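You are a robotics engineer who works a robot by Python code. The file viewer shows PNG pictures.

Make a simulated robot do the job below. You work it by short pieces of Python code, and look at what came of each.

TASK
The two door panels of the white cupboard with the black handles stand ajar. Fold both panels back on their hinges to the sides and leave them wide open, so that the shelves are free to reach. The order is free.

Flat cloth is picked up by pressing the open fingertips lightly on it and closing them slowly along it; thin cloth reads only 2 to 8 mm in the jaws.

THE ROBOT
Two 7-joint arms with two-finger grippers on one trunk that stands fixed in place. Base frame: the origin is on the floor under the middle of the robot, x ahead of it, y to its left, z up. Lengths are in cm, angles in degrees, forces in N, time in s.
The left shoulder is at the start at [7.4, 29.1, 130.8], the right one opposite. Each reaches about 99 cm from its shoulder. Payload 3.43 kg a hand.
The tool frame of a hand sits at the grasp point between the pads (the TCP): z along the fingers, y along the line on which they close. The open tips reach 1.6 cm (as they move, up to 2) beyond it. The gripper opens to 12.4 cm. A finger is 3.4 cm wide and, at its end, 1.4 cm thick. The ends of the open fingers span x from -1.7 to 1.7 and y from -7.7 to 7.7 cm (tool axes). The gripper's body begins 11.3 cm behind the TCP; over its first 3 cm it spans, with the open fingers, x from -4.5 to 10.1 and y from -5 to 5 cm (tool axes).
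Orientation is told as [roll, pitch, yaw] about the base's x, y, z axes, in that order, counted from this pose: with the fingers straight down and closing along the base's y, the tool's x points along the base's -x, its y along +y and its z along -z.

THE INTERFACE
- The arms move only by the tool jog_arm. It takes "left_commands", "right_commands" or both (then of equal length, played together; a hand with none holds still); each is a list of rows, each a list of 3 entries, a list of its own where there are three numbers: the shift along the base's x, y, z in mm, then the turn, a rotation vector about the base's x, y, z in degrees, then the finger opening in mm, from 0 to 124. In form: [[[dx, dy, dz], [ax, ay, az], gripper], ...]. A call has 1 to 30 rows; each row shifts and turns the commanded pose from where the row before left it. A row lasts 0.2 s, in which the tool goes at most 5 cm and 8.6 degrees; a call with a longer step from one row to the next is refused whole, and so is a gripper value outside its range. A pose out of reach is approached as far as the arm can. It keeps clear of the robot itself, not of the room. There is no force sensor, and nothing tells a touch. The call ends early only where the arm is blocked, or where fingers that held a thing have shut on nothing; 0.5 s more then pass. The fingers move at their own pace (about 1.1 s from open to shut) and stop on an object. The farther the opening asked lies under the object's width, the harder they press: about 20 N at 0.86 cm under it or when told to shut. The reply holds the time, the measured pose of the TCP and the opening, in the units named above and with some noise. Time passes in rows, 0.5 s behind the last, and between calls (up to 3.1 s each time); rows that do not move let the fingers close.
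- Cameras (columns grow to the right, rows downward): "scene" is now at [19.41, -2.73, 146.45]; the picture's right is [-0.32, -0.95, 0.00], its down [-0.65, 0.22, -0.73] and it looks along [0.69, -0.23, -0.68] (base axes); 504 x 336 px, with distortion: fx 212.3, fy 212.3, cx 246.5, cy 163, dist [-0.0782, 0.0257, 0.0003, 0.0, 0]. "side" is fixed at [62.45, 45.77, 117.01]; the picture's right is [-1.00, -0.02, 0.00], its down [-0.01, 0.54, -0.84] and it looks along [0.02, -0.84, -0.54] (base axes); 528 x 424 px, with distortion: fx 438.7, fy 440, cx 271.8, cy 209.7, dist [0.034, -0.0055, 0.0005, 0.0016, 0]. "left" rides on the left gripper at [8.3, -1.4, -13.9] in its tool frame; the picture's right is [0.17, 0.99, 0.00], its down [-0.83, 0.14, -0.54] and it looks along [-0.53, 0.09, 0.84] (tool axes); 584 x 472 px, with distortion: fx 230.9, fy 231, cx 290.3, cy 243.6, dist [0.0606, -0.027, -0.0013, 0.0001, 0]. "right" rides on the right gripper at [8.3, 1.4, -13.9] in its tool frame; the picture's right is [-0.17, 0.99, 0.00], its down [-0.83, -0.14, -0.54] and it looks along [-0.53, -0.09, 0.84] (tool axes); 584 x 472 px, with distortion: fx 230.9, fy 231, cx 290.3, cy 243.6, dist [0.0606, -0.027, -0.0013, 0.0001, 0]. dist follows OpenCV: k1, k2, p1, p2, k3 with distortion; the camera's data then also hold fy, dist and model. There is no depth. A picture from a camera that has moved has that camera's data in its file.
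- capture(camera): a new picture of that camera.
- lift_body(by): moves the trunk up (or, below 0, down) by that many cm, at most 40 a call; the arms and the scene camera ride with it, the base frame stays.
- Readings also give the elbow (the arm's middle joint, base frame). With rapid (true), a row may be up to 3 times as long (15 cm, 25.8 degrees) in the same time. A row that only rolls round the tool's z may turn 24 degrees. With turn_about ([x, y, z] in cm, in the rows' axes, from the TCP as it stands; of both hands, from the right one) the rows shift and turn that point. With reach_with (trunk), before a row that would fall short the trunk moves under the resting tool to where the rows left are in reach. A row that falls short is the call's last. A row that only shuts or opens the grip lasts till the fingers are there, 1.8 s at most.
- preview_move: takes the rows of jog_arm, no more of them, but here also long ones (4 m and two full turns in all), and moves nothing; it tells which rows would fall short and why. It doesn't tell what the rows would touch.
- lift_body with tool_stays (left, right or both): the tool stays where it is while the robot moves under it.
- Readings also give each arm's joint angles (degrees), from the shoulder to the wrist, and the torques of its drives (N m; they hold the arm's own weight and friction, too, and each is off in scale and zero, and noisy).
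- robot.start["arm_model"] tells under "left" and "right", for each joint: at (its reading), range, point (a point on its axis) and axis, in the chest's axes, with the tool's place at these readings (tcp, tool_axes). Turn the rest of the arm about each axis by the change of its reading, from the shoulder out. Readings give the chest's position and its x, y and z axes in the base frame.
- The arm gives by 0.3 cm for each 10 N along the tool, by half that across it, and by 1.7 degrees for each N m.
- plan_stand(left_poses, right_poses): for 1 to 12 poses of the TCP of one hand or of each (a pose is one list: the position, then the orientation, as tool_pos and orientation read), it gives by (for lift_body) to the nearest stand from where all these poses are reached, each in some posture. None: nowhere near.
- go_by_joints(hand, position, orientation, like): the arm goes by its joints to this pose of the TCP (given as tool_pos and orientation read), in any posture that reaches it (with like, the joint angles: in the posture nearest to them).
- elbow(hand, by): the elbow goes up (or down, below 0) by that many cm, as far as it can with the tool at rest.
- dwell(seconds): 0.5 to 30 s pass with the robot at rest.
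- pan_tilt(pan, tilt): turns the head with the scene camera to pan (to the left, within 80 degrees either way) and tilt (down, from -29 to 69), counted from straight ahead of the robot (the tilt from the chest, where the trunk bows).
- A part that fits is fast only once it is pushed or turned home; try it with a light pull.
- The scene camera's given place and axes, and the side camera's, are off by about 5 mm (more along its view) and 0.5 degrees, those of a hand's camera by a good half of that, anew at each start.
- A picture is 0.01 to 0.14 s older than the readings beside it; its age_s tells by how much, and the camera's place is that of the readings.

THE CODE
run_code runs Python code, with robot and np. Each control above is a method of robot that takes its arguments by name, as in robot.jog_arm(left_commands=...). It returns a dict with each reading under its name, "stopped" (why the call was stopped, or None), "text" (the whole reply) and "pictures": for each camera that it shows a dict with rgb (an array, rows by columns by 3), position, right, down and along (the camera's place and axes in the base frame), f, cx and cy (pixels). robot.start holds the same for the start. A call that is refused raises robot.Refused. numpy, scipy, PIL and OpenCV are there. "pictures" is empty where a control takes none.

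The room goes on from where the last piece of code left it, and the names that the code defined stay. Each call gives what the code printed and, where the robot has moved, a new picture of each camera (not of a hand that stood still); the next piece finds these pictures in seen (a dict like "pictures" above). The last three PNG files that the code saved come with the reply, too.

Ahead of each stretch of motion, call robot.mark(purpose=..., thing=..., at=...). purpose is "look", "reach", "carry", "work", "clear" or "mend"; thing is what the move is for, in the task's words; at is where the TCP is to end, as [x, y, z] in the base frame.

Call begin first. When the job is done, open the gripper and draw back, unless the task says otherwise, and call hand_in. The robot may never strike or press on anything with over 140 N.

Request:
begin()

```text
The code runs in /workdir/runs/start0.
time_s: 0.0
left_tool_pos: [35.49, 0.09, 79.23]
left_orientation: [0.1, 0.0, 0.0]
left_finger_gap: 12.39
left_joint angles: [30.8, -2.7, -47.7, 108.2, 3.7, -113.2, 44.3]
left_joint torques: [7.74, -10.72, 0.19, 9.52, 0.0, 0.01, -0.01]
left_elbow: [12.26, 24.78, 93.01]
right_tool_pos: [39.69, -44.61, 71.09]
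right_orientation: [0.0, 0.1, -0.1]
right_finger_gap: 12.41
right_joint angles: [41.1, 53.4, -34.3, 97.8, -79.3, -37.1, 110.0]
right_joint torques: [13.94, 13.89, 8.28, 3.19, -0.04, -0.11, -0.01]
right_elbow: [15.97, -58.84, 107.94]
trunk travel left (down, up): [-46.3, 12.7]
chest position: [5.52, 0.07, 131.59]
chest axes: [[0.8956, 0.0, -0.4449], [0.0, 1.0, 0.0], [0.4449, 0.0, 0.8956]]
head pan, tilt: [-18.6, 42.9]
at 0 s; pictures: scene, right, left, side
```

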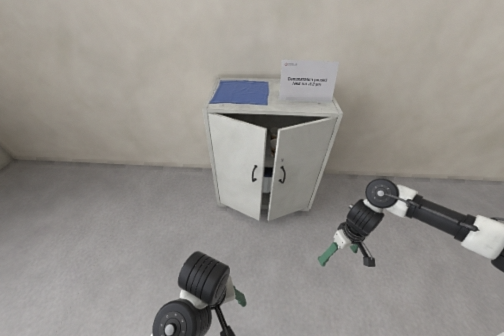

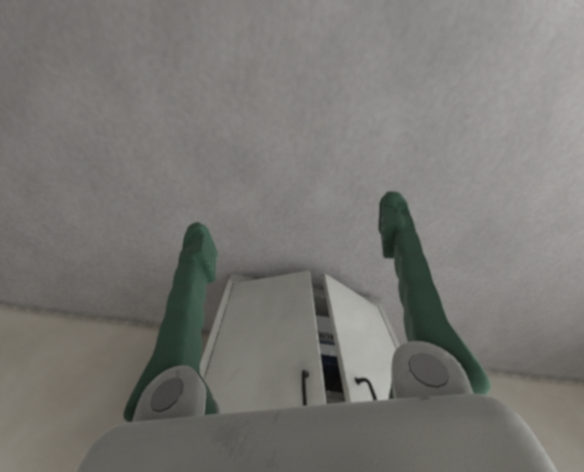

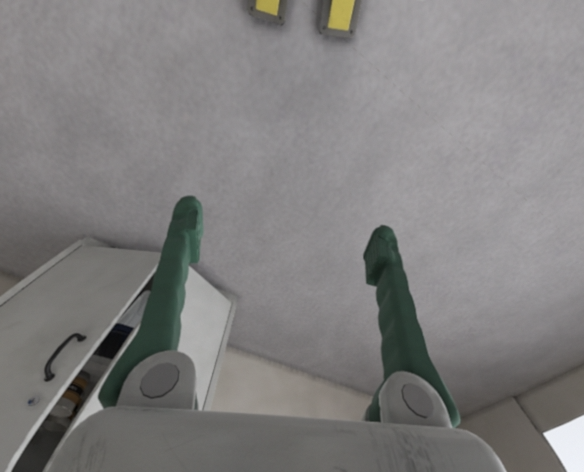

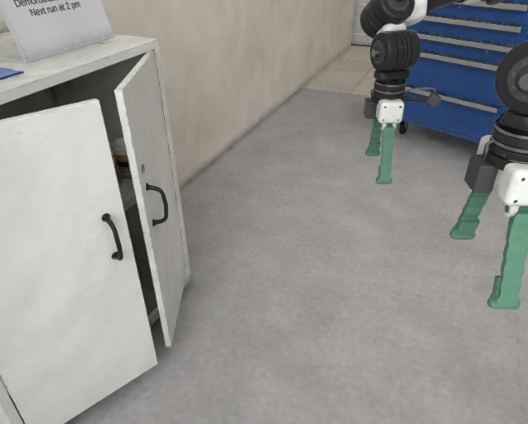

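```python
from PIL import Image
import cv2
S=robot.start
print(S.keys())
P=S['pictures']
for k,v in P.items():
    print(k,{a:b for a,b in v.items() if a!='rgb'})
def crop(p,box,sc,name):
    im=Image.fromarray(p['rgb']).crop(box)
    im=im.resize((im.width*sc,im.height*sc),Image.BICUBIC); im.save(name)
crop(P['scene'],(190,50,360,230),6,'a.png')
crop(P['side'],(0,0,264,424),3,'b.png')
print(S['arm_model'])
```

```text
dict_keys(['stopped', 'text', 'time_s', 'left_tool_pos', 'left_orientation', 'left_finger_gap', 'left_joint angles', 'left_joint torques', 'left_elbow', 'right_tool_pos', 'right_orientation', 'right_finger_gap', 'right_joint angles', 'right_joint torques', 'right_elbow', 'trunk travel left (down, up)', 'chest position', 'chest axes', 'head pan, tilt', 'pictures', 'arm_model'])
scene {'position': array([ 19.41,  -2.73, 146.45]), 'right': array([-0.3192, -0.9477,  0.    ]), 'down': array([-0.6457,  0.2175, -0.732 ]), 'along': array([ 0.6937, -0.2336, -0.6813]), 'f': 212.3, 'cx': 246.5, 'cy': 163.0, 'fy': 212.3, 'dist': array([-0.0782,  0.0257,  0.0003,  0.    ,  0.    ]), 'model': 'radial', 'age_s': 0.046}
right {'position': array([ 31.31, -43.1 ,  84.78]), 'right': array([ 1.647e-01,  9.864e-01, -3.000e-04]), 'down': array([ 0.8306, -0.1384,  0.5394]), 'along': array([ 0.5321, -0.0891, -0.842 ]), 'f': 230.9, 'cx': 290.3, 'cy': 243.6, 'fy': 231.0, 'dist': array([ 0.0606, -0.027 , -0.0013,  0.0001,  0.    ]), 'model': 'radial', 'age_s': 0.022}
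left {'position': array([27.15, -1.36, 93.18]), 'right': array([-0.1648,  0.9863, -0.0028]), 'down': array([0.8296, 0.1402, 0.5405]), 'along': array([ 0.5335,  0.0868, -0.8413]), 'f': 230.9, 'cx': 290.3, 'cy': 243.6, 'fy': 231.0, 'dist': array([ 0.0606, -0.027 , -0.0013,  0.0001,  0.    ]), 'model': 'radial', 'age_s': 0.05}
side {'position': array([ 62.45,  45.77, 117.01]), 'right': array([-0.9998, -0.0185,  0.    ]), 'down': array([-0.01  ,  0.5422, -0.8402]), 'along': array([ 0.0156, -0.84  , -0.5423]), 'f': 438.7, 'cx': 271.8, 'cy': 209.7, 'fy': 440.0, 'dist': array([ 0.034 , -0.0055,  0.0005,  0.0016,  0.    ]), 'model': 'radial', 'age_s': 0.032}
{'left': {'at': [30.85, -2.69, -47.65, 108.19, 3.71, -113.2, 44.27], 'range': [[-66.0, 170.0], [-23.0, 147.0], [-147.0, 147.0], [2.0, 144.0], [-84.0, 84.0], [-115.0, 115.0], [-172.0, 172.0]], 'point': [[2.0, 21.6, 0.0], [2.0, 29.1, 0.0], [7.91, 28.55, -9.9], [23.51, 24.92, -31.8], [35.88, 5.16, -16.87], [39.2, 0.01, -11.69], [41.65, 0.01, -16.62]], 'axis': [[0.0, -1.0, 0.0], [0.8586, 0.0, 0.5127], [-0.5122, 0.047, 0.8576], [-0.6507, -0.6729, -0.3518], [-0.6616, 0.2751, 0.6976], [-0.6253, -0.7159, -0.3106], [-0.445, 0.0001, 0.8955]], 'slides': [False, False, False, False, False, False, False], 'tcp': [50.1, 0.0, -33.63], 'tool_axes': [[-0.8955, 0.0001, -0.445], [0.0001, 1.0, -0.0001], [0.445, -0.0001, -0.8955]]}, 'right': {'at': [41.13, 53.37, -34.33, 97.75, -79.3, -37.06, 110.03], 'range': [[-66.0, 170.0], [-23.0, 147.0], [-147.0, 147.0], [2.0, 144.0], [-84.0, 84.0], [-115.0, 115.0], [-172.0, 172.0]], 'point': [[2.0, -21.61, 0.0], [2.0, -29.1, 0.0], [6.53, -38.36, -5.19], [20.05, -58.9, -16.64], [45.3, -49.16, -10.81], [46.67, -44.62, -17.28], [49.11, -44.62, -22.21]], 'axis': [[0.0, -1.0, 0.0], [-0.7532, 0.0, -0.6578], [0.3924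, -0.8025, -0.4494], [-0.0112, -0.4927, 0.8701], [0.513, -0.7498, -0.4179], [0.8413, 0.3425, 0.4181], [0.445, -0.0001, -0.8955]], 'slides': [False, False, False, False, False, False, False], 'tcp': [57.57, -44.62, -39.22], 'tool_axes': [[-0.8955, 0.0, -0.445], [0.0, 1.0, -0.0001], [0.445, -0.0001, -0.8955]]}}
at 0 s; pictures: a.png, b.png
```

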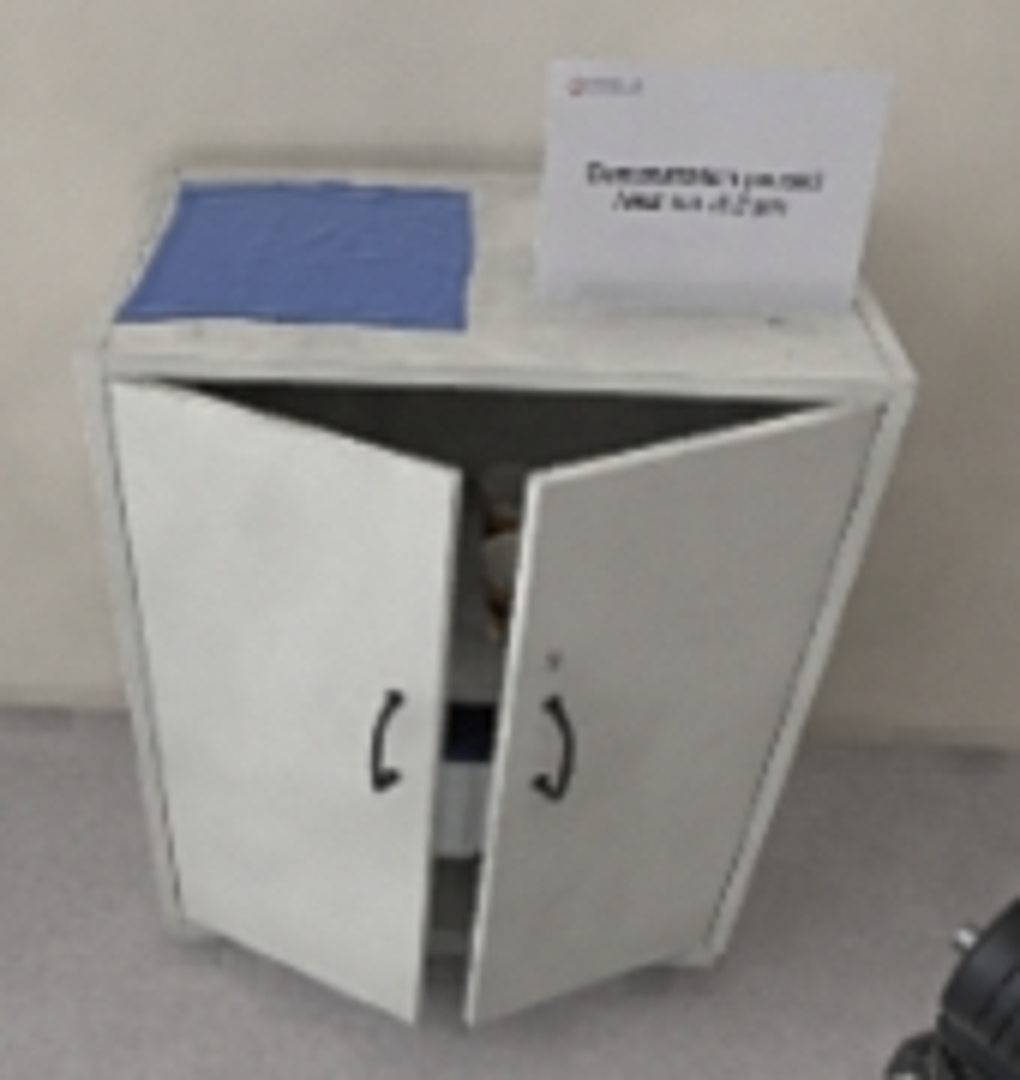

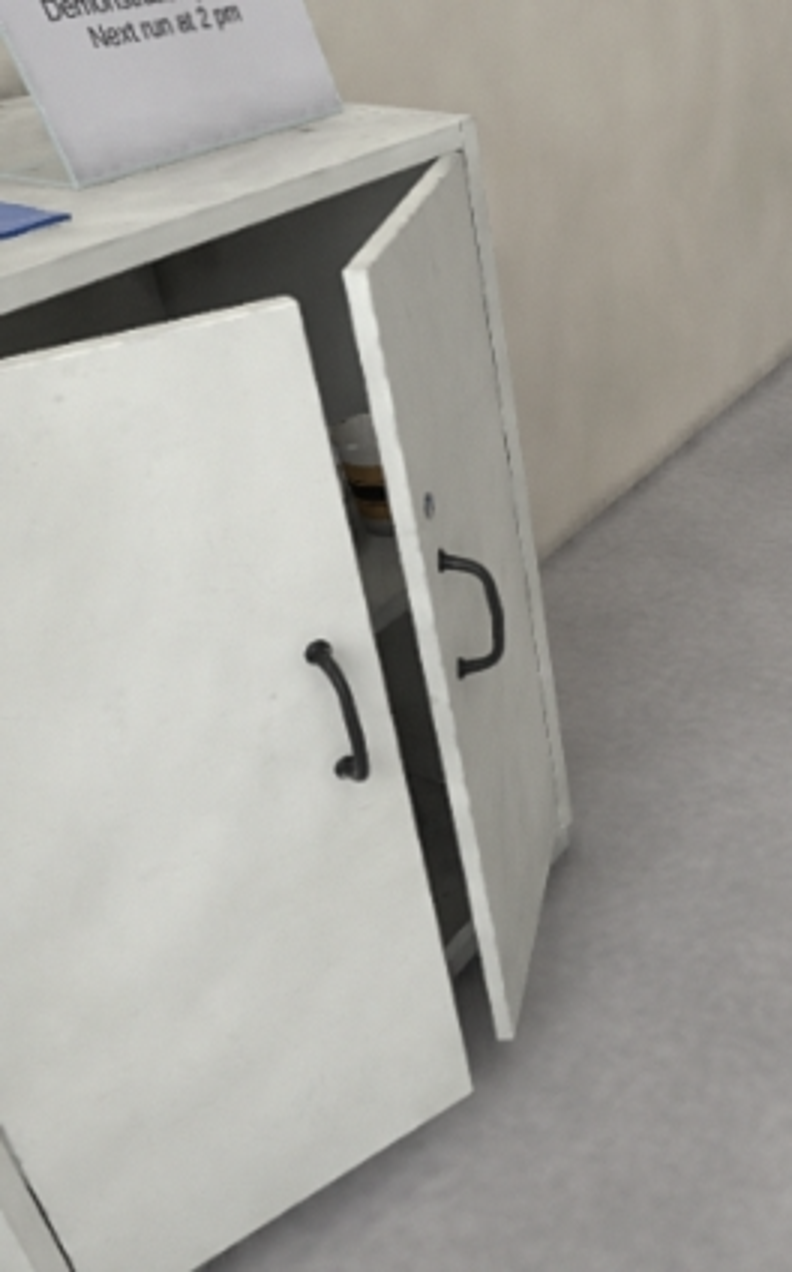

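```python
def ray(p,uv):
    K=np.array([[p['f'],0,p['cx']],[0,p['fy'],p['cy']],[0,0,1.]])
    n=cv2.undistortPointsIter(np.array([[uv]],float),K,np.array(p['dist'],float),None,None,(cv2.TERM_CRITERIA_COUNT|cv2.TERM_CRITERIA_EPS,100,1e-9))[0,0]
    d=p['right']*n[0]+p['down']*n[1]+p['along']
    return np.array(p['position'],float),d/np.linalg.norm(d)
def proj(p,X):
    X=np.atleast_2d(np.array(X,float))-p['position']
    c=np.stack([X@p['right'],X@p['down'],X@p['along']],1)
    K=np.array([[p['f'],0,p['cx']],[0,p['fy'],p['cy']],[0,0,1.]])
    return cv2.projectPoints(c,np.zeros(3),np.zeros(3),K,np.array(p['dist'],float))[0][:,0]
def tri(*obs):
    A=np.zeros((3,3));b=np.zeros(3)
    rs=[ray(p,uv) for p,uv in obs]
    for o,d in rs:
        M=np.eye(3)-np.outer(d,d);A+=M;b+=M@o
    X=np.linalg.solve(A,b)
    return X.round(1),[round(float(np.linalg.norm(np.cross(X-o,d))),2) for o,d in rs]
def atz(p,uv,z):
    o,d=ray(p,uv);return (o+d*(z-o[2])/d[2]).round(1)
sc=lambda x,y:(P['scene'],(190+(x+.5)/6-.5,50+(y+.5)/6-.5))
sd=lambda x,y:(P['side'],((x+.5)/3-.5,(y+.5)/3-.5))
print('Ltop free',tri(sc(457,477),sd(296,299)))
print('Rtop free outer',tri(sc(539,482),sd(365,270)))
print('Rtop hinge',tri(sc(885,403),sd(462,153)))
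print('Lbot',tri(sc(415,1024),sd(472,1090)))
print('Rbot',tri(sc(474,1024),sd(512,1039)))
print('Lh top',tri(sc(395,698),sd(318,652)))
print('Lh bot',tri(sc(390,778),sd(346,768)))
print('Rh top',tri(sc(551,705),sd(442,560)))
print('Rh bot',tri(sc(541,783),sd(461,668)))
print('cab top R',tri(sc(915,377),sd(474,117)))
print('lock',tri(sc(554,660),sd(429,505)))
crop(P['right'],(190,250,420,420),5,'a.png')
crop(P['left'],(0,220,250,472),4,'b.png')
```

```text
Ltop free (array([ 98.8, -39.4,  87.9]), [0.21, 0.21])
Rtop free outer (array([ 96. , -45.5,  87.9]), [0.18, 0.18])
Rtop hinge (array([ 97.9, -80.9,  87.7]), [0.29, 0.29])
Lbot (array([ 98.1, -38.8,   8.1]), [0.01, 0.01])
Rbot (array([ 95.9, -45.9,   7.3]), [0.2, 0.2])
Lh top (array([101.3, -35.7,  62. ]), [0.04, 0.04])
Lh bot (array([101.2, -35.5,  51.1]), [0.05, 0.05])
Rh top (array([ 95.6, -49.5,  62.1]), [0.03, 0.03])
Rh bot (array([ 95.7, -49.8,  51. ]), [0.01, 0.01])
cab top R (array([ 96.8, -82.2,  90.7]), [0.38, 0.38])
lock (array([ 95.9, -49.2,  67.5]), [0.19, 0.19])
at 0 s; pictures: a.png, b.png
```

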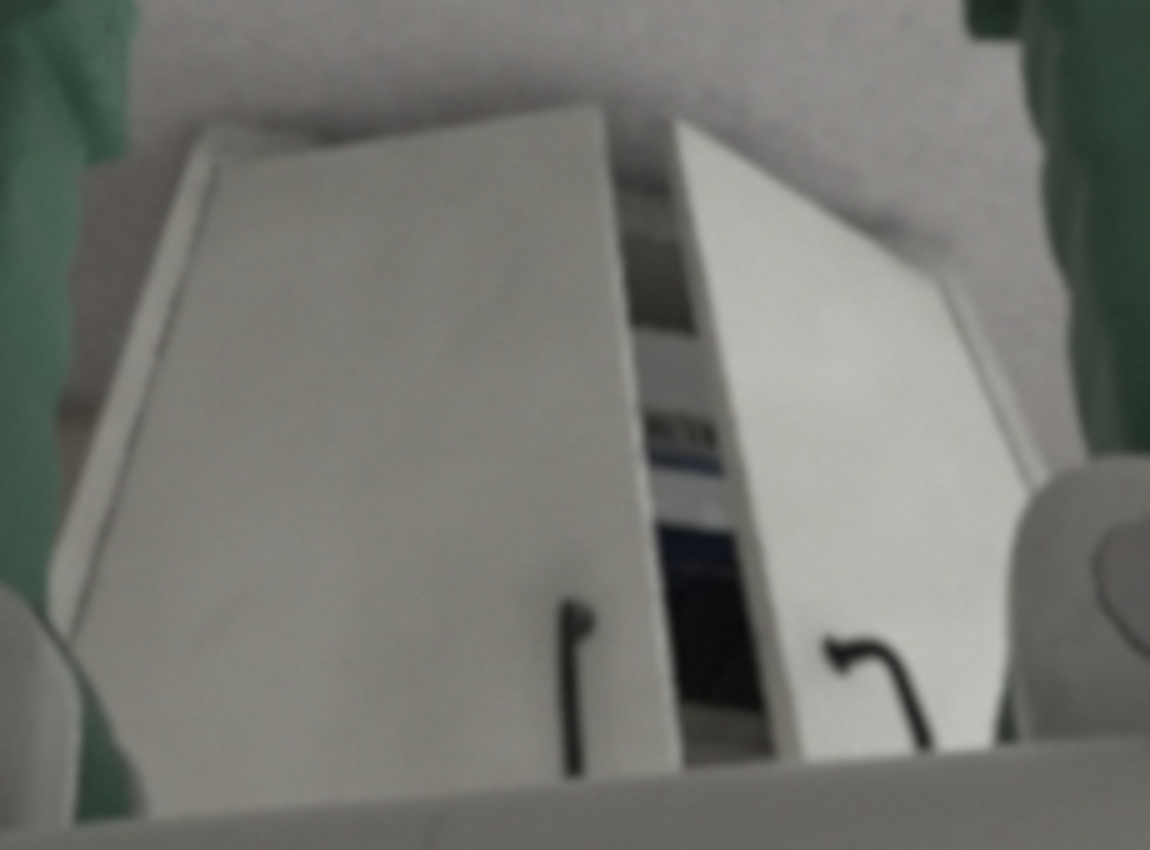

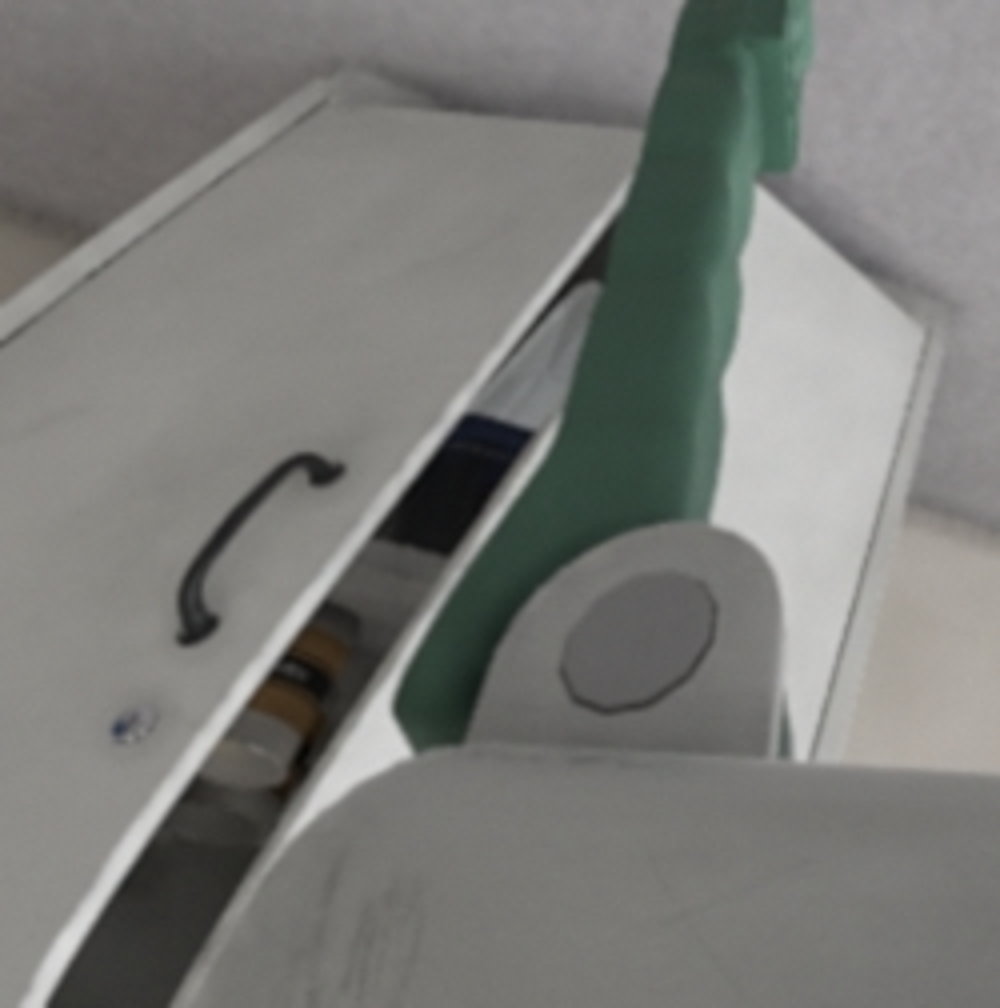

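```python
rc=lambda x,y:(P['right'],(190+(x+.5)/5-.5,250+(y+.5)/5-.5))
lc=lambda x,y:(P['left'],((x+.5)/4-.5,220+(y+.5)/4-.5))
print('L hinge top',atz(*sc(110,383),87.8))
print('cab top L front',atz(*sc(80,347),90.7),'L back',atz(*sc(165,160),90.7),'R front',atz(*sc(915,377),90.7))
print('L hinge bot',tri(sc(182,915),lc(925,330),rc(937,283)))
print('R hinge bot',tri(sc(706,942),lc(328,104),rc(218,166)))
print('Lbot',tri(sc(415,1024),sd(472,1090),rc(678,119)))
print('Rbot',tri(sc(474,1024),sd(512,1039),rc(598,102)))
print('Rh bot',tri(sc(541,783),sd(461,668),lc(328,472),rc(578,620)))
print('Rh top',tri(sc(551,705),sd(442,560),lc(198,632)))
print('Lh bot',tri(sc(390,778),sd(346,768),rc(833,655)))
print('Rh mid',tri(sc(570,750),sd(497,615),lc(235,518)))
print('Lh mid',tri(sc(378,748),sd(353,722)))
print('wall',atz(*sc(10,710),0),atz(*sc(1000,752),0),atz(P['side'],(300,88),0),atz(P['side'],(185,185),0), atz(P['scene'],(15,160),0))
```

```text
L hinge top [123.5 -15.6  87.8]
cab top L front [125.7 -13.6  90.7] L back [167.9 -30.8  90.7] R front [ 97.4 -82.6  90.7]
L hinge bot (array([124. , -16.3,   6.4]), [1.07, 1.13, 0.65])
R hinge bot (array([ 96.2, -79.3,   8.8]), [0.53, 0.5, 0.71])
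Lbot (array([ 98.1, -39. ,   7.6]), [0.2, 0.21, 0.36])
Rbot (array([ 95.7, -45.8,   7.1]), [0.49, 0.1, 0.59])
Rh bot (array([ 95.6, -50. ,  50.6]), [0.31, 0.24, 0.43, 0.61])
Rh top (array([ 95.6, -49.8,  62. ]), [0.28, 0.05, 0.32])
Lh bot (array([101.6, -36. ,  50.3]), [0.36, 0.37, 0.39])
Rh mid (array([ 92.9, -51.2,  56.4]), [1.21, 0.99, 0.28])
Lh mid (array([ 99. , -33.3,  57.7]), [0.4, 0.4])
wall [179.3   1.3   0. ] [ 118.3 -148.8    0. ] [  45.3 -327.6    0. ] [ 113.  -159.1    0. ] [254.  185.4   0. ]
at 0 s; pictures: none, as the robot has not moved
```

```python
from scipy.spatial.transform import Rotation as Rot
R0=np.diag([-1.,1,-1])
def R_of(o): return Rot.from_euler('xyz',o,degrees=True).as_matrix()@R0
def o_of(R): return Rot.from_matrix(R@R0.T).as_euler('xyz',degrees=True)
print(R_of([0,-80,0]).round(2))
def ps(**k):
    try:
        r=robot.plan_stand(**k); return r['text']
    except Exception as e: return 'ERR '+str(e)
for z in (56,70,84):
  for x in (93,100,105,110,115,120):
    print(x,z,ps(right_poses=[[x,-35,z,0,-70,0]]))
```

```text
[[-0.17  0.    0.98]
 [ 0.    1.    0.  ]
 [-0.98  0.   -0.17]]
93 56 by: -40.0
100 56 by: -40.0
105 56 by: -40.0
110 56 by: None
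115 56 by: None
120 56 by: None
93 70 by: -40.0
100 70 by: -40.0
105 70 by: -40.0
110 70 by: None
115 70 by: None
120 70 by: None
93 84 by: -30.0
100 84 by: -40.0
105 84 by: -40.0
110 84 by: -40.0
115 84 by: None
120 84 by: None
at 3 s; pictures: scene, side
```

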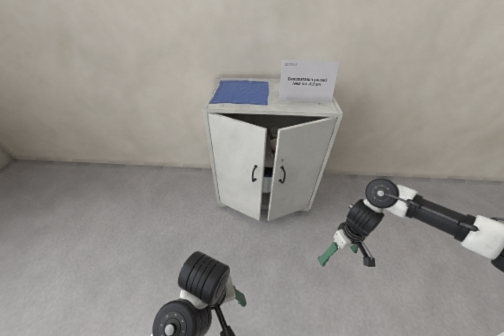

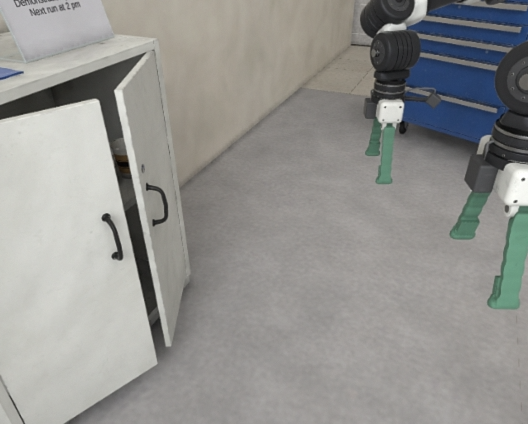

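```python
import time
def by(**k):
    r=robot.plan_stand(**k); return r.get('by')
t=time.time()
for (y,z,o) in ((-29,85,[0,-90,0]),(-29,60,[0,-90,0]),(-29,45,[0,-90,0]),(-29,100,[0,-90,0]),(-29,115,[0,-90,0])):
    lo,hi=85,125;b=None
    for i in range(6):
        m=(lo+hi)/2
        r=by(right_poses=[[m,y,z]+o])
        if r is None: hi=m
        else: lo=m;b=r
    print(y,z,lo,b,time.time()-t)
```

```text
-29 85 111.25 -40.0 2.5198676586151123
-29 60 105.0 -40.0 3.7590882778167725
-29 45 95.625 -40.0 4.585442066192627
-29 100 111.25 -40.0 5.230039834976196
-29 115 106.875 -30.0 5.9603986740112305
at 6 s; pictures: scene, side
```

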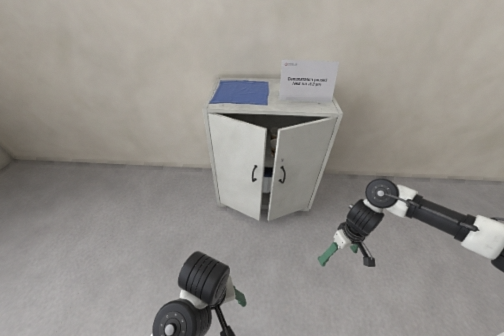

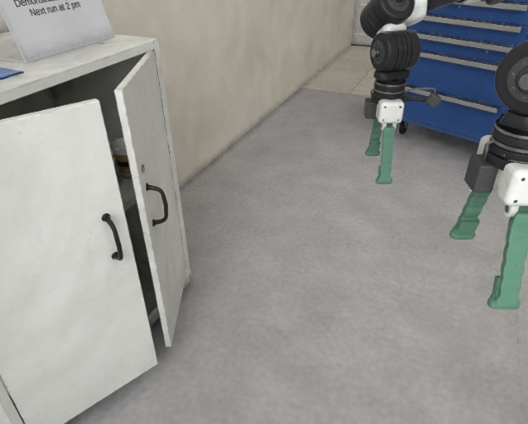

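```python
AM=S['arm_model']
def fk(side,q,cp,ca,full=False):
    m=AM[side];R=np.eye(3);t=np.zeros(3);pts=[];axs=[]
    for i in range(7):
        p=R@np.array(m['point'][i])+t;a=R@np.array(m['axis'][i]);a/=np.linalg.norm(a)
        pts.append(p);axs.append(a)
        Q=Rot.from_rotvec(a*np.radians(q[i]-m['at'][i])).as_matrix()
        R=Q@R;t=Q@(t-p)+p
    C=np.array(ca).T;cp=np.array(cp)
    pos=C@(R@np.array(m['tcp'])+t)+cp;Rt=C@R@np.array(m['tool_axes']).T
    if full: return pos,Rt,[C@p+cp for p in pts],[C@a for a in axs]
    return pos,Rt
print(fk('right',S['right_joint angles'],S['chest position'],S['chest axes']))
def rows_from(poses,p0,Rs):
    rows=[];p=np.array(p0,float);R=Rs
    for (p1,R1,g) in poses:
        rows.append([((np.array(p1)-p)*10).tolist(),Rot.from_matrix(R1@R.T).as_rotvec(degrees=True).tolist(),float(g)])
        p=np.array(p1,float);R=R1
    return rows
def line(p0,Ra,g0,p1,Rb,g1,n,ease=True):
    rv=Rot.from_matrix(Rb@Ra.T).as_rotvec();out=[]
    w=np.ones(n)
    if ease and n>=4: w[0]=w[-1]=.45;w[1]=w[-2]=.85
    for s in np.cumsum(w)/w.sum():
        out.append((np.array(p0)*(1-s)+np.array(p1)*s,Rot.from_rotvec(rv*s).as_matrix()@Ra,g0*(1-s)+g1*s))
    return out
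p0=np.array(S['right_tool_pos']);Ra=R_of(S['right_orientation'])
Rb=R_of([0,-80,-45]);Rb2=Rb@np.diag([-1,-1,1.])
print(Rb.round(2),o_of(Rb2))
for RR,n in ((Rb,14),(Rb2,25)):
    r=robot.preview_move(right_commands=rows_from(line(p0,Ra,124,[72,-38,80],RR,100,n),p0,Ra))
    print(r)
crop(P['side'],(340,0,528,330),4,'a.png')
```

```text
(array([ 39.62973128, -44.5774143 ,  70.86980684]), array([[-9.99989766e-01, -8.17156606e-04,  6.99947341e-04],
       [-7.73210150e-04,  9.99999315e-01, -8.53985029e-04],
       [-6.99287044e-04, -8.44144938e-04, -9.99989704e-01]]))
[[-0.12  0.71  0.7 ]
 [ 0.12  0.71 -0.7 ]
 [-0.98  0.   -0.17]] [2.54444375e-14 8.00000000e+01 1.35000000e+02]
{'stopped': None, 'text': 'every row is in reach', 'every row is in reach': '', 'pictures': {}}
{'stopped': None, 'text': 'every row is in reach', 'every row is in reach': '', 'pictures': {}}
at 6 s; pictures: scene, side, a.png
```

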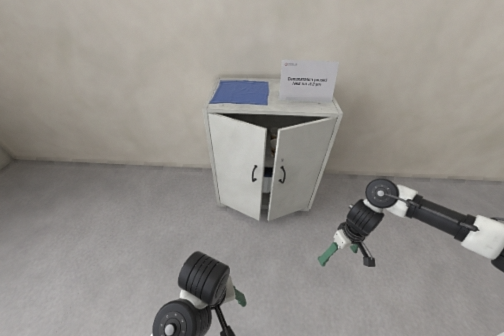

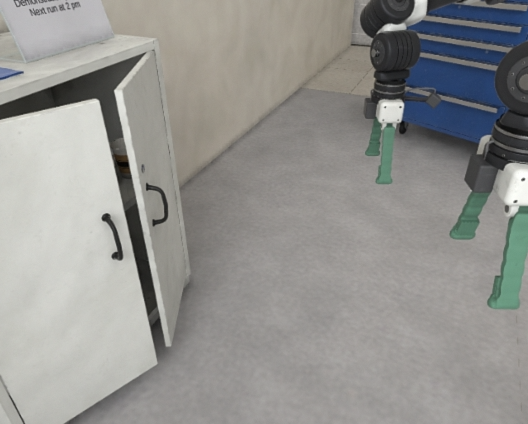

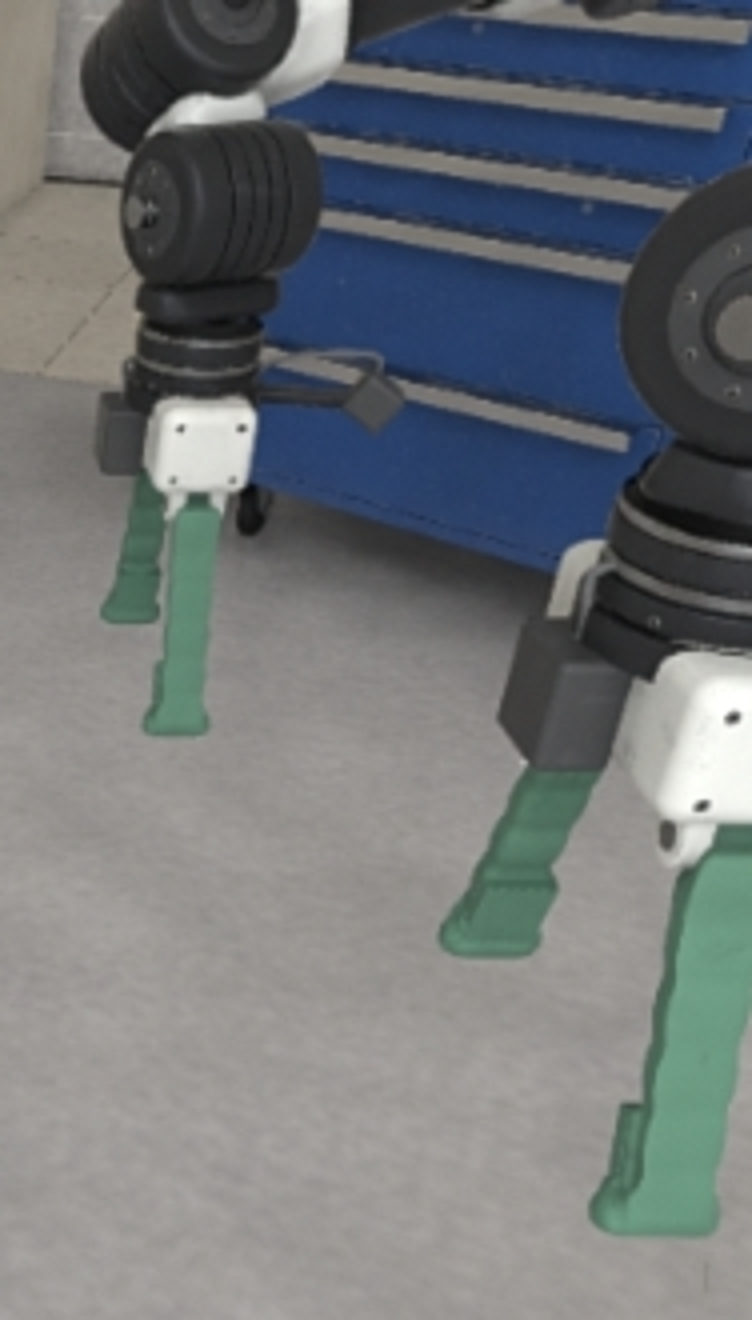

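```python
pr=P['right']
def tool_hit(uv,x):
    o,d=ray(pr,uv);o=Ra.T@(o-p0);d=Ra.T@d
    return (o+d*(x-o[0])/d[0]).round(1)
for uv in [(186,235),(210,235),(216,280),(175,280),(160,335),(125,412),(200,365),(165,393),(382,200),(405,202),(383,257),(420,255),(445,325),(490,388),(428,370)]:
    print(uv,tool_hit(uv,1.2))
from scipy.optimize import least_squares
def ik(side,p,R,q0,cp,ca):
    rg=np.array(AM[side]['range'])
    def f(q):
        a,b=fk(side,q,cp,ca)
        return np.r_[(a-p),Rot.from_matrix(b@R.T).as_rotvec(degrees=True)*.5,(q-q0)*.01]
    s=least_squares(f,np.clip(q0,rg[:,0]+.1,rg[:,1]-.1),bounds=(rg[:,0],rg[:,1]))
    return s.x,np.abs(s.fun[:6]).max()
def chest(pitch):
    c,s=np.cos(np.radians(pitch)),np.sin(np.radians(pitch));return [[c,0,-s],[0,1,0],[s,0,c]]
for flip in (np.eye(3),np.diag([-1,-1,1.])):
    q=np.array(S['right_joint angles'],float)
    for p,R,g in line(p0,Ra,124,[72,-38,80],Rb@flip,100,10):
        q,e=ik('right',p,R,q,S['chest position'],S['chest axes'])
    print('a',q.round(),e.round(2))
    for s in np.linspace(0,1,6):
        cp=np.array([5.5+7*s,0,131.6-40*s]);ca=chest(26.4+15*s)
        q,e=ik('right',p,R,q,cp,ca)
    print('low',q.round(),e.round(2))
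    for tp,yw in (([97.8,-48,80],-42),([72,-58,80],-45),([61,-82,80],-45),([80,-45,80],-10),([102,-35,80],10),([90,-10,80],18),([97,9,80],22)):
        for p,R,g in line(p,R,100,tp,R_of([0,-80,yw])@flip,100,5):
            q,e=ik('right',p,R,q,cp,ca)
        print(tp,q.round(),e.round(2),fk('right',q,cp,ca,True)[2][3].round())
```

```text
(186, 235) [ 1.2 -7.3  0.7]
(210, 235) [ 1.2 -5.3  0.2]
(216, 280) [ 1.2 -3.5 -4.8]
(175, 280) [ 1.2 -5.9 -4.3]
(160, 335) [ 1.2 -5.  -7.7]
(125, 412) [  1.2  -4.7 -10.4]
(200, 365) [ 1.2 -2.8 -9.2]
(165, 393) [  1.2  -3.7 -10. ]
(382, 200) [1.2 6.8 1.6]
(405, 202) [1.2 8.  0.8]
(383, 257) [ 1.2  4.8 -4.6]
(420, 255) [ 1.2  6.4 -4.8]
(445, 325) [ 1.2  5.5 -8.6]
(490, 388) [  1.2   5.5 -10.5]
(428, 370) [  1.2   4.3 -10. ]
a [  84.   20. -118.   60.   15.  -89.  123.] 0.0
low [ 118.   48.  -84.  121.    1. -115.   93.] 1.28
[97.8, -48, 80] [121.  33. -79.  64.  -0. -73.  87.] 0.01 [ 48. -47.  84.]
[72, -58, 80] [105.  71. -70. 119.   5. -92.  86.] 0.0 [ 28. -65.  84.]
[61, -82, 80] [ 64. 109. -47. 111.  -0. -53. 117.] 0.0 [ 12. -66. 100.]
[80, -45, 80] [ 84.  63. -40. 117. -11. -57.  79.] 0.0 [ 29. -63.  78.]
[102, -35, 80] [107.  35. -47.  66. -18. -21.  62.] 0.0 [ 45. -49.  79.]
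[90, -10, 80] [101.  26. -54.  95. -12. -47.  64.] 0.0 [ 46. -44.  74.]
[97, 9, 80] [112.  -1. -62.  59.  -3. -37.  58.] 0.0 [ 51. -26.  79.]
a [  90.   -3. -147.   40.  -72.  -56.   39.] 0.0
low [ 115.   48.  -80.  121.   -2. -115.  -86.] 1.28
[97.8, -48, 80] [121.  33. -80.  64.  -3. -73. -90.] 0.01 [ 48. -47.  85.]
[72, -58, 80] [103.  71. -67. 119.   2. -92. -93.] 0.0 [ 28. -64.  84.]
[61, -82, 80] [ 65. 108. -48. 111.  -0. -53. -63.] 0.0 [ 12. -66. 100.]
[80, -45, 80] [  85.   64.  -41.  117.  -11.  -57. -101.] 0.0 [ 29. -63.  78.]
[102, -35, 80] [ 107.   35.  -47.   66.  -18.  -21. -118.] 0.0 [ 45. -49.  79.]
[90, -10, 80] [ 101.   27.  -54.   95.  -11.  -47. -116.] 0.0 [ 46. -44.  74.]
[97, 9, 80] [ 112.   -0.  -62.   59.   -3.  -37. -121.] 0.0 [ 51. -26.  79.]
at 6 s; pictures: none, as the robot has not moved
```

```python
cur=dict(p=p0.copy(),R=Ra.copy(),g=124.)
LOG=[]
def show(r):
    print(r['text'])
def go(poses,check=True):
    rows=rows_from(poses,cur['p'],cur['R'])
    if check:
        t=robot.preview_move(right_commands=rows)['text']
        if 'every row is in reach' not in t:
            print('PREVIEW',t);return None
    r=robot.jog_arm(right_commands=rows)
    cur.update(p=np.array(poses[-1][0],float),R=poses[-1][1],g=poses[-1][2])
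    LOG.append((dict(cur),r))
    print('aim',cur['p'].round(2),o_of(cur['R']).round(1));show(r);return r
robot.mark(purpose='reach',thing='right door panel of the white cupboard',at=[80,-37,81])
r=go(line(cur['p'],cur['R'],124,[80,-37,81],R_of([0,-80,-33]),105,13))
if r is not None and r['stopped'] is None:
    r=robot.lift_body(by=-40,tool_stays='right');show(r)
```

```text
aim [ 80. -37.  81.] [ -0. -80. -33.]
time_s: 9.4
left_tool_pos: [35.5, 0.11, 79.24]
left_orientation: [0.1, 0.0, 0.0]
left_finger_gap: 12.39
left_joint angles: [30.9, -2.7, -47.7, 108.2, 3.7, -113.3, 44.3]
left_joint torques: [7.33, -11.24, 0.52, 9.53, 0.09, 0.09, -0.08]
left_elbow: [12.26, 24.78, 93.01]
right_tool_pos: [80.07, -36.91, 80.96]
right_orientation: [0.6, -80.1, -33.8]
right_finger_gap: 10.62
right_joint angles: [74.2, 15.0, -100.4, 40.8, 43.9, -58.7, 85.0]
right_joint torques: [25.62, 2.55, 5.85, -0.79, 1.8, 0.1, -0.05]
right_elbow: [35.24, -36.14, 104.81]
right joints allow a turn about the tool's z of: [170.0, -360.0]
trunk travel left (down, up): [-46.3, 12.7]
chest position: [5.52, 0.08, 131.57]
chest axes: [[0.8954, 0.0001, -0.4452], [-0.0001, 1.0, 0.0], [0.4452, 0.0001, 0.8954]]
head pan, tilt: [-18.6, 42.9]
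time_s: 16.5
left_tool_pos: [35.23, 0.01, 38.38]
left_orientation: [-0.1, 2.5, -0.1]
left_finger_gap: 12.39
left_joint angles: [43.2, 1.4, -54.6, 117.1, -0.5, -115.1, 55.0]
left_joint torques: [3.69, -9.18, -0.7, 9.09, -0.06, 0.05, -0.02]
left_elbow: [16.47, 27.31, 51.48]
right_tool_pos: [80.06, -36.94, 81.0]
right_orientation: [0.1, -80.0, -33.2]
right_finger_gap: 10.62
right_joint angles: [158.6, 32.1, -143.6, 114.3, 79.2, -110.4, 57.0]
right_joint torques: [24.41, -2.13, 8.32, -3.78, 0.64, 0.56, 0.08]
right_elbow: [49.28, -47.8, 99.99]
trunk travel left (down, up): [-6.3, 52.7]
chest position: [15.54, -0.02, 91.46]
chest axes: [[0.6828, 0.0, -0.7306], [0.0, 1.0, 0.0], [0.7306, 0.0, 0.6828]]
head pan, tilt: [-18.6, 42.9]
at 17 s; pictures: scene, right, left, side
```

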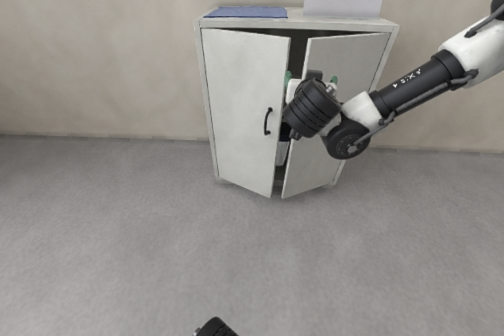

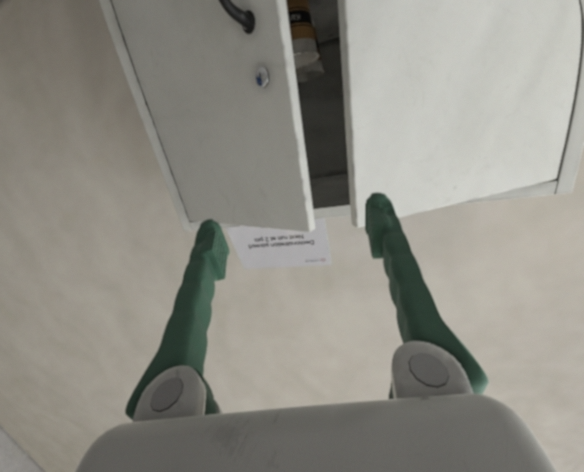

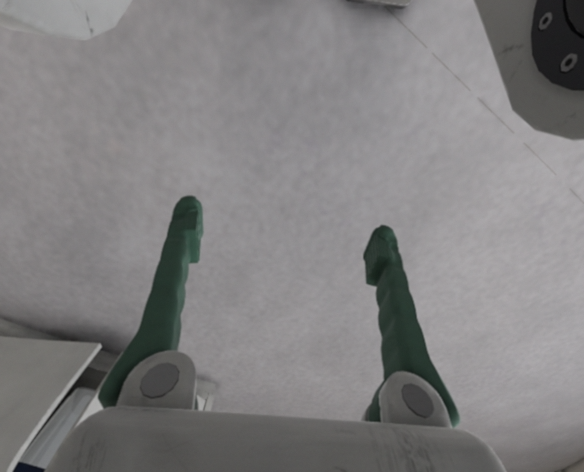

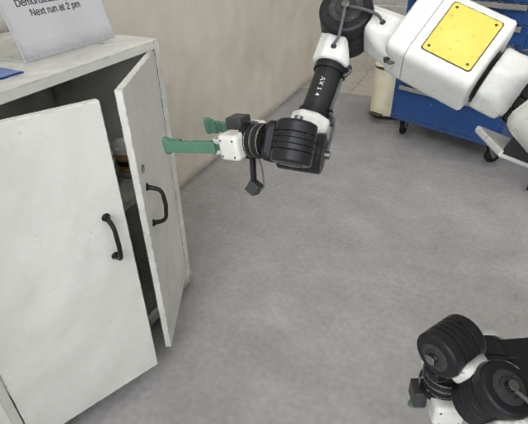

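```python
P1=dict(seen)
st1=r
crop(P1['right'],(280,160,400,250),9,'a.png')
crop(P1['scene'],(190,0,410,80),6,'b.png')
crop(P1['side'],(80,30,170,130),10,'c.png')
for k in ('right','scene'): print({a:b for a,b in P1[k].items() if a!='rgb'})
```

```text
{'position': array([ 67.98, -27.51,  75.26]), 'right': array([0.5619, 0.8108, 0.1633]), 'down': array([-0.4007,  0.0942,  0.9113]), 'along': array([ 0.7236, -0.5776,  0.3779]), 'f': 230.9, 'cx': 290.3, 'cy': 243.6, 'fy': 231.0, 'dist': array([ 0.0606, -0.027 , -0.0013,  0.0001,  0.    ]), 'model': 'radial', 'age_s': 0.038}
{'position': array([ 32.27,  -2.73, 103.58]), 'right': array([-0.3192, -0.9477,  0.    ]), 'down': array([-0.6456,  0.2175, -0.732 ]), 'along': array([ 0.6937, -0.2336, -0.6813]), 'f': 212.3, 'cx': 246.5, 'cy': 163.0, 'fy': 212.3, 'dist': array([-0.0782,  0.0257,  0.0003,  0.    ,  0.    ]), 'model': 'radial', 'age_s': 0.029}
at 17 s; pictures: a.png, b.png, c.png
```

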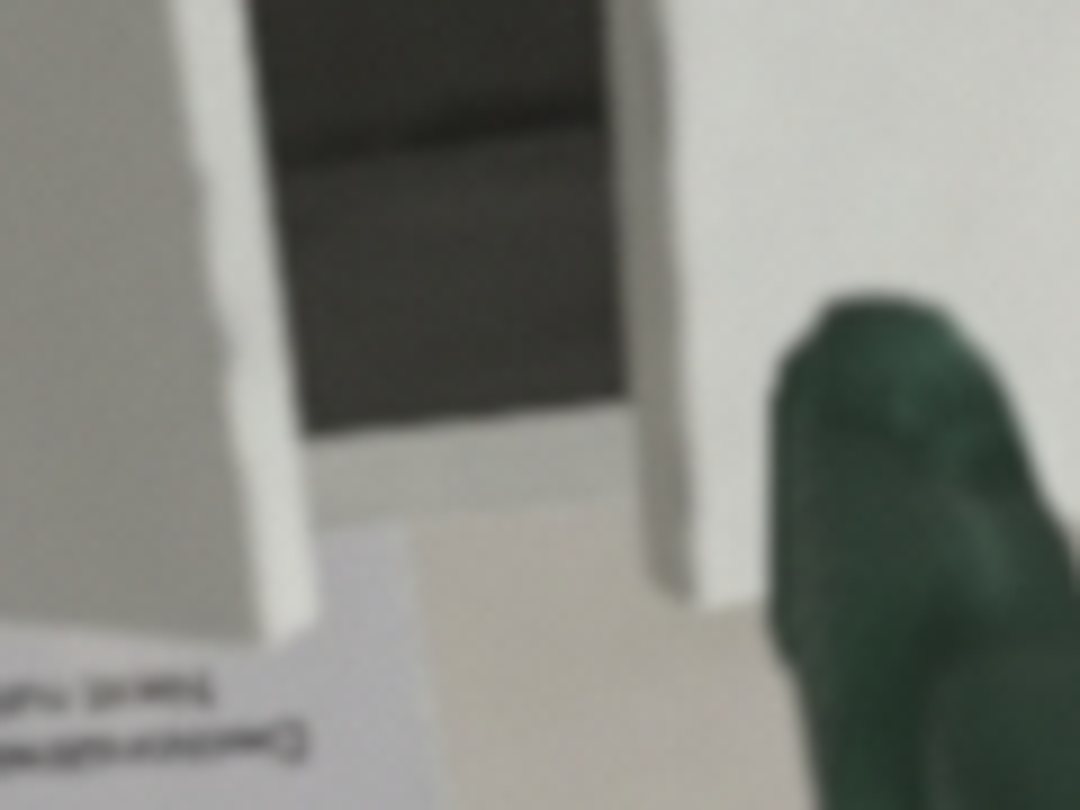

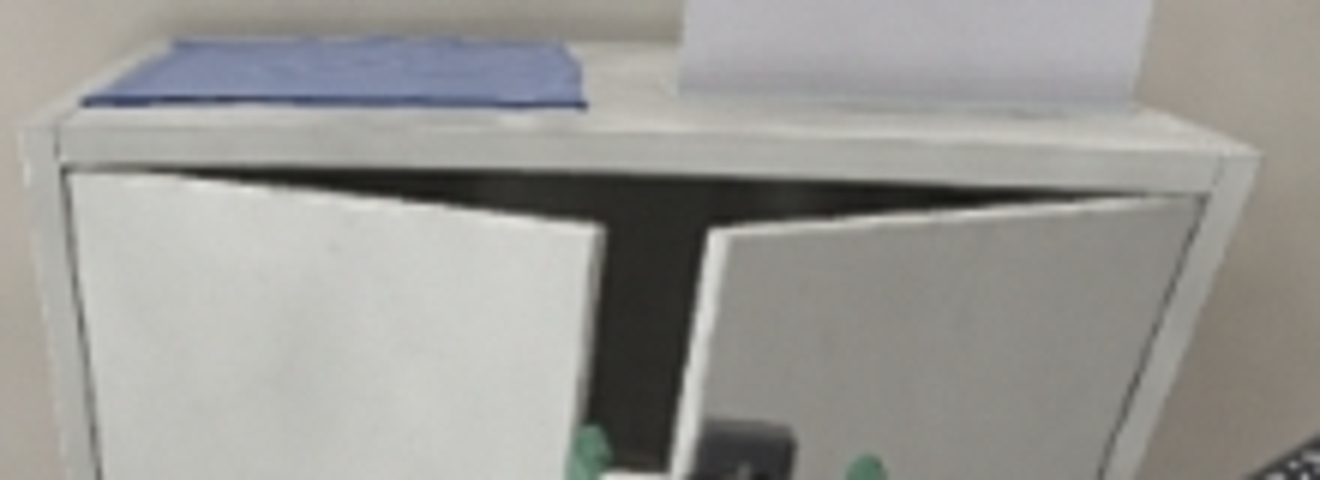

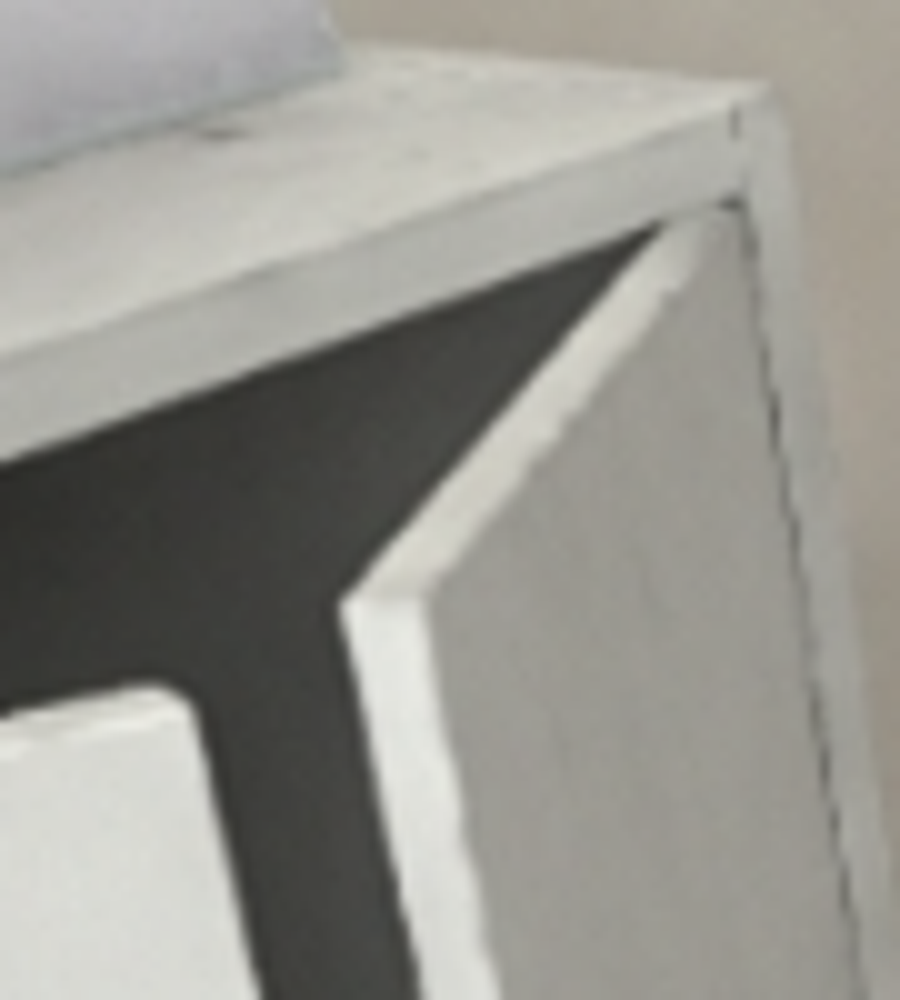

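```python
def cr(p,x0,y0,s): return lambda x,y:(p,(x0+(x+.5)/s-.5,y0+(y+.5)/s-.5))
a=cr(P1['right'],280,160,9);b=cr(P1['scene'],190,0,6);c=cr(P1['side'],80,30,10)
print('R outer',tri(a(263,647),b(725,237),c(425,597),sc(540,484)))
print('R inner',tri(a(322,620),b(708,229),c(337,600),sc(528,474)))
print('L outer',tri(a(696,610),b(592,233),c(197,702)))
print('L inner',tri(a(648,587),b(607,227),c(165,680)))
print('R hinge',tri((P1['right'],(189,221)),b(1206,195),c(742,203),sc(885,403)))
print('L hinge',tri((P1['right'],(557,180)),b(64,170),sc(110,381)))
print('L cab',tri((P1['right'],(572,192)),b(20,127),sc(80,347)))
print('tips',tri(b(593,430),(P1['side'],(163,140)),(P1['right'],(377,195))))
```

```text
R outer (array([ 96.1, -45.8,  87.7]), [0.31, 0.29, 0.26, 0.17])
R inner (array([ 97.8, -45.6,  87.8]), [0.26, 0.23, 0.14, 0.23])
L outer (array([ 98.7, -39.3,  87.7]), [0.27, 0.35, 0.24])
L inner (array([ 99.8, -40.6,  87.7]), [0.23, 0.27, 0.19])
R hinge (array([ 97.8, -80.8,  88. ]), [0.37, 0.4, 0.27, 0.24])
L hinge (array([124.5, -15.6,  87.8]), [0.17, 0.39, 0.27])
L cab (array([126.5, -13.4,  90.3]), [0.19, 0.14, 0.28])
tips (array([ 86.2, -33.5,  81.2]), [1.07, 1.0, 1.56])
at 17 s; pictures: none, as the robot has not moved
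```

```python
HR=np.array([97.7,-80.7]);HL=np.array([124.3,-15.7]);A0=67.75;W=35.0;TH=1.7;ZC=80.
u=lambda a:np.array([np.cos(np.radians(a)),np.sin(np.radians(a))])
def door(side,th):
    if side=='R': e=u(A0+th);n=u(A0+th-90);H=HR     # n: normal of the inner face
    else: e=u(A0+180-th);n=u(A0+180-th+90);H=HL
    return H,e,n
def hand_at(side,th,yaw,depth):
    H,e,n=door(side,th);R=R_of([0,-80,yaw]);s=1 if side=='R' else -1
    tip=(R@np.array([0,s*5.45,1.8]))[:2];tip2=(R@np.array([0,s*6.7,1.6]))[:2]
    K=(R@np.array([0,s*(5.45-.23*depth),1.8-.97*depth]))[:2]
    p=H+W*e+TH*n-K
    pen=min((p+tip-H)@n-TH,(p+tip2-H)@n-TH)
    if pen<0:
        p=p-pen*n
        p=p+e*((W-depth)-(p+tip-H)@e)
    return np.r_[p,ZC],R,105.
def smooth(keys,step=3.5,dang=6):
    # rounded path through key poses
    from scipy.interpolate import CubicSpline
    pts=np.array([k[0] for k in keys],float);Rr=keys[0][1]
    rv=np.array([Rot.from_matrix(k[1]@Rr.T).as_rotvec(degrees=True) for k in keys])
    d=np.r_[0,np.cumsum(np.maximum(np.linalg.norm(np.diff(pts,axis=0),axis=1)/step,np.linalg.norm(np.diff(rv,axis=0),axis=1)/dang))]
    from scipy.interpolate import PchipInterpolator as PC
    f=PC(d,np.c_[pts,rv,[k[2] for k in keys]]);n=int(np.ceil(d[-1]))+2
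    w=np.ones(n);w[0]=w[-1]=.5
    return [(v[:3],Rot.from_rotvec(v[3:6],degrees=True).as_matrix()@Rr,float(v[6])) for v in f(np.cumsum(w)/w.sum()*d[-1])]
ins=hand_at('R',21.3,-47,3.0)
pre=(ins[0]-np.r_[7.5*u(-38),0],ins[1],105.)
print(ins[0],pre[0])
appr=smooth([(cur['p'],cur['R'],105.),pre,ins],step=2.5,dang=4)
ths=np.r_[22.5,24,25.5,27.5,30,np.arange(33,84,3.5),85]
sweep=[hand_at('R',t,np.interp(t,[25,60,85],[-47,-40,-42]),np.interp(t,[45,80],[3,4])) for t in ths]
print(len(appr),len(sweep))
print(robot.preview_move(right_commands=rows_from(appr+sweep[1::2]+[hand_at('R',t,-45,4) for t in (92,100,108,115,122,130,140)],cur['p'],cur['R']))['text'])
def draw(items,name,box=(50,135,-110,25),s=7):
    im=np.full(((box[1]-box[0])*s,(box[3]-box[2])*s,3),255,np.uint8)
    f=lambda p:(int((box[3]-p[1])*s),int((box[1]-p[0])*s))
    for poly,col in items: cv2.polylines(im,[np.array([f(p) for p in poly])],True,col,1,cv2.LINE_AA)
    Image.fromarray(im).save(name)
def dpoly(side,th):
    H,e,n=door(side,th);return [H,H+W*e,H+W*e+TH*n,H+TH*n]
def hpoly(ps_):
    p,R,g=ps_;h=[(3.1,-11),(3.3,-9),(3.9,-5),(5.45,1.8),(6.8,1.5),(5.6,-5),(5.1,-10.5),(5.1,-15),(4,-24)]
    return [p+R@np.array([0,y,z]) for y,z in h+[(-y,z) for y,z in h[::-1]]]
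it=[(dpoly('R',25),(0,0,0)),(dpoly('L',25),(0,0,0))]+[(hpoly(x),(0,150,0)) for x in appr[3:]]
for i in (9,14,len(ths)-1): it+=[(dpoly('R',ths[i]),(0,0,255)),(hpoly(sweep[i]),(255,0,0))]
draw(it,'a.png',box=(45,115,-90,-15),s=13)
```

```text
[ 97.24433547 -49.77877841  80.        ] [ 91.33425481 -45.16131735  80.        ]
11 21
every row is in reach
at 17 s; pictures: scene, side, a.png
```

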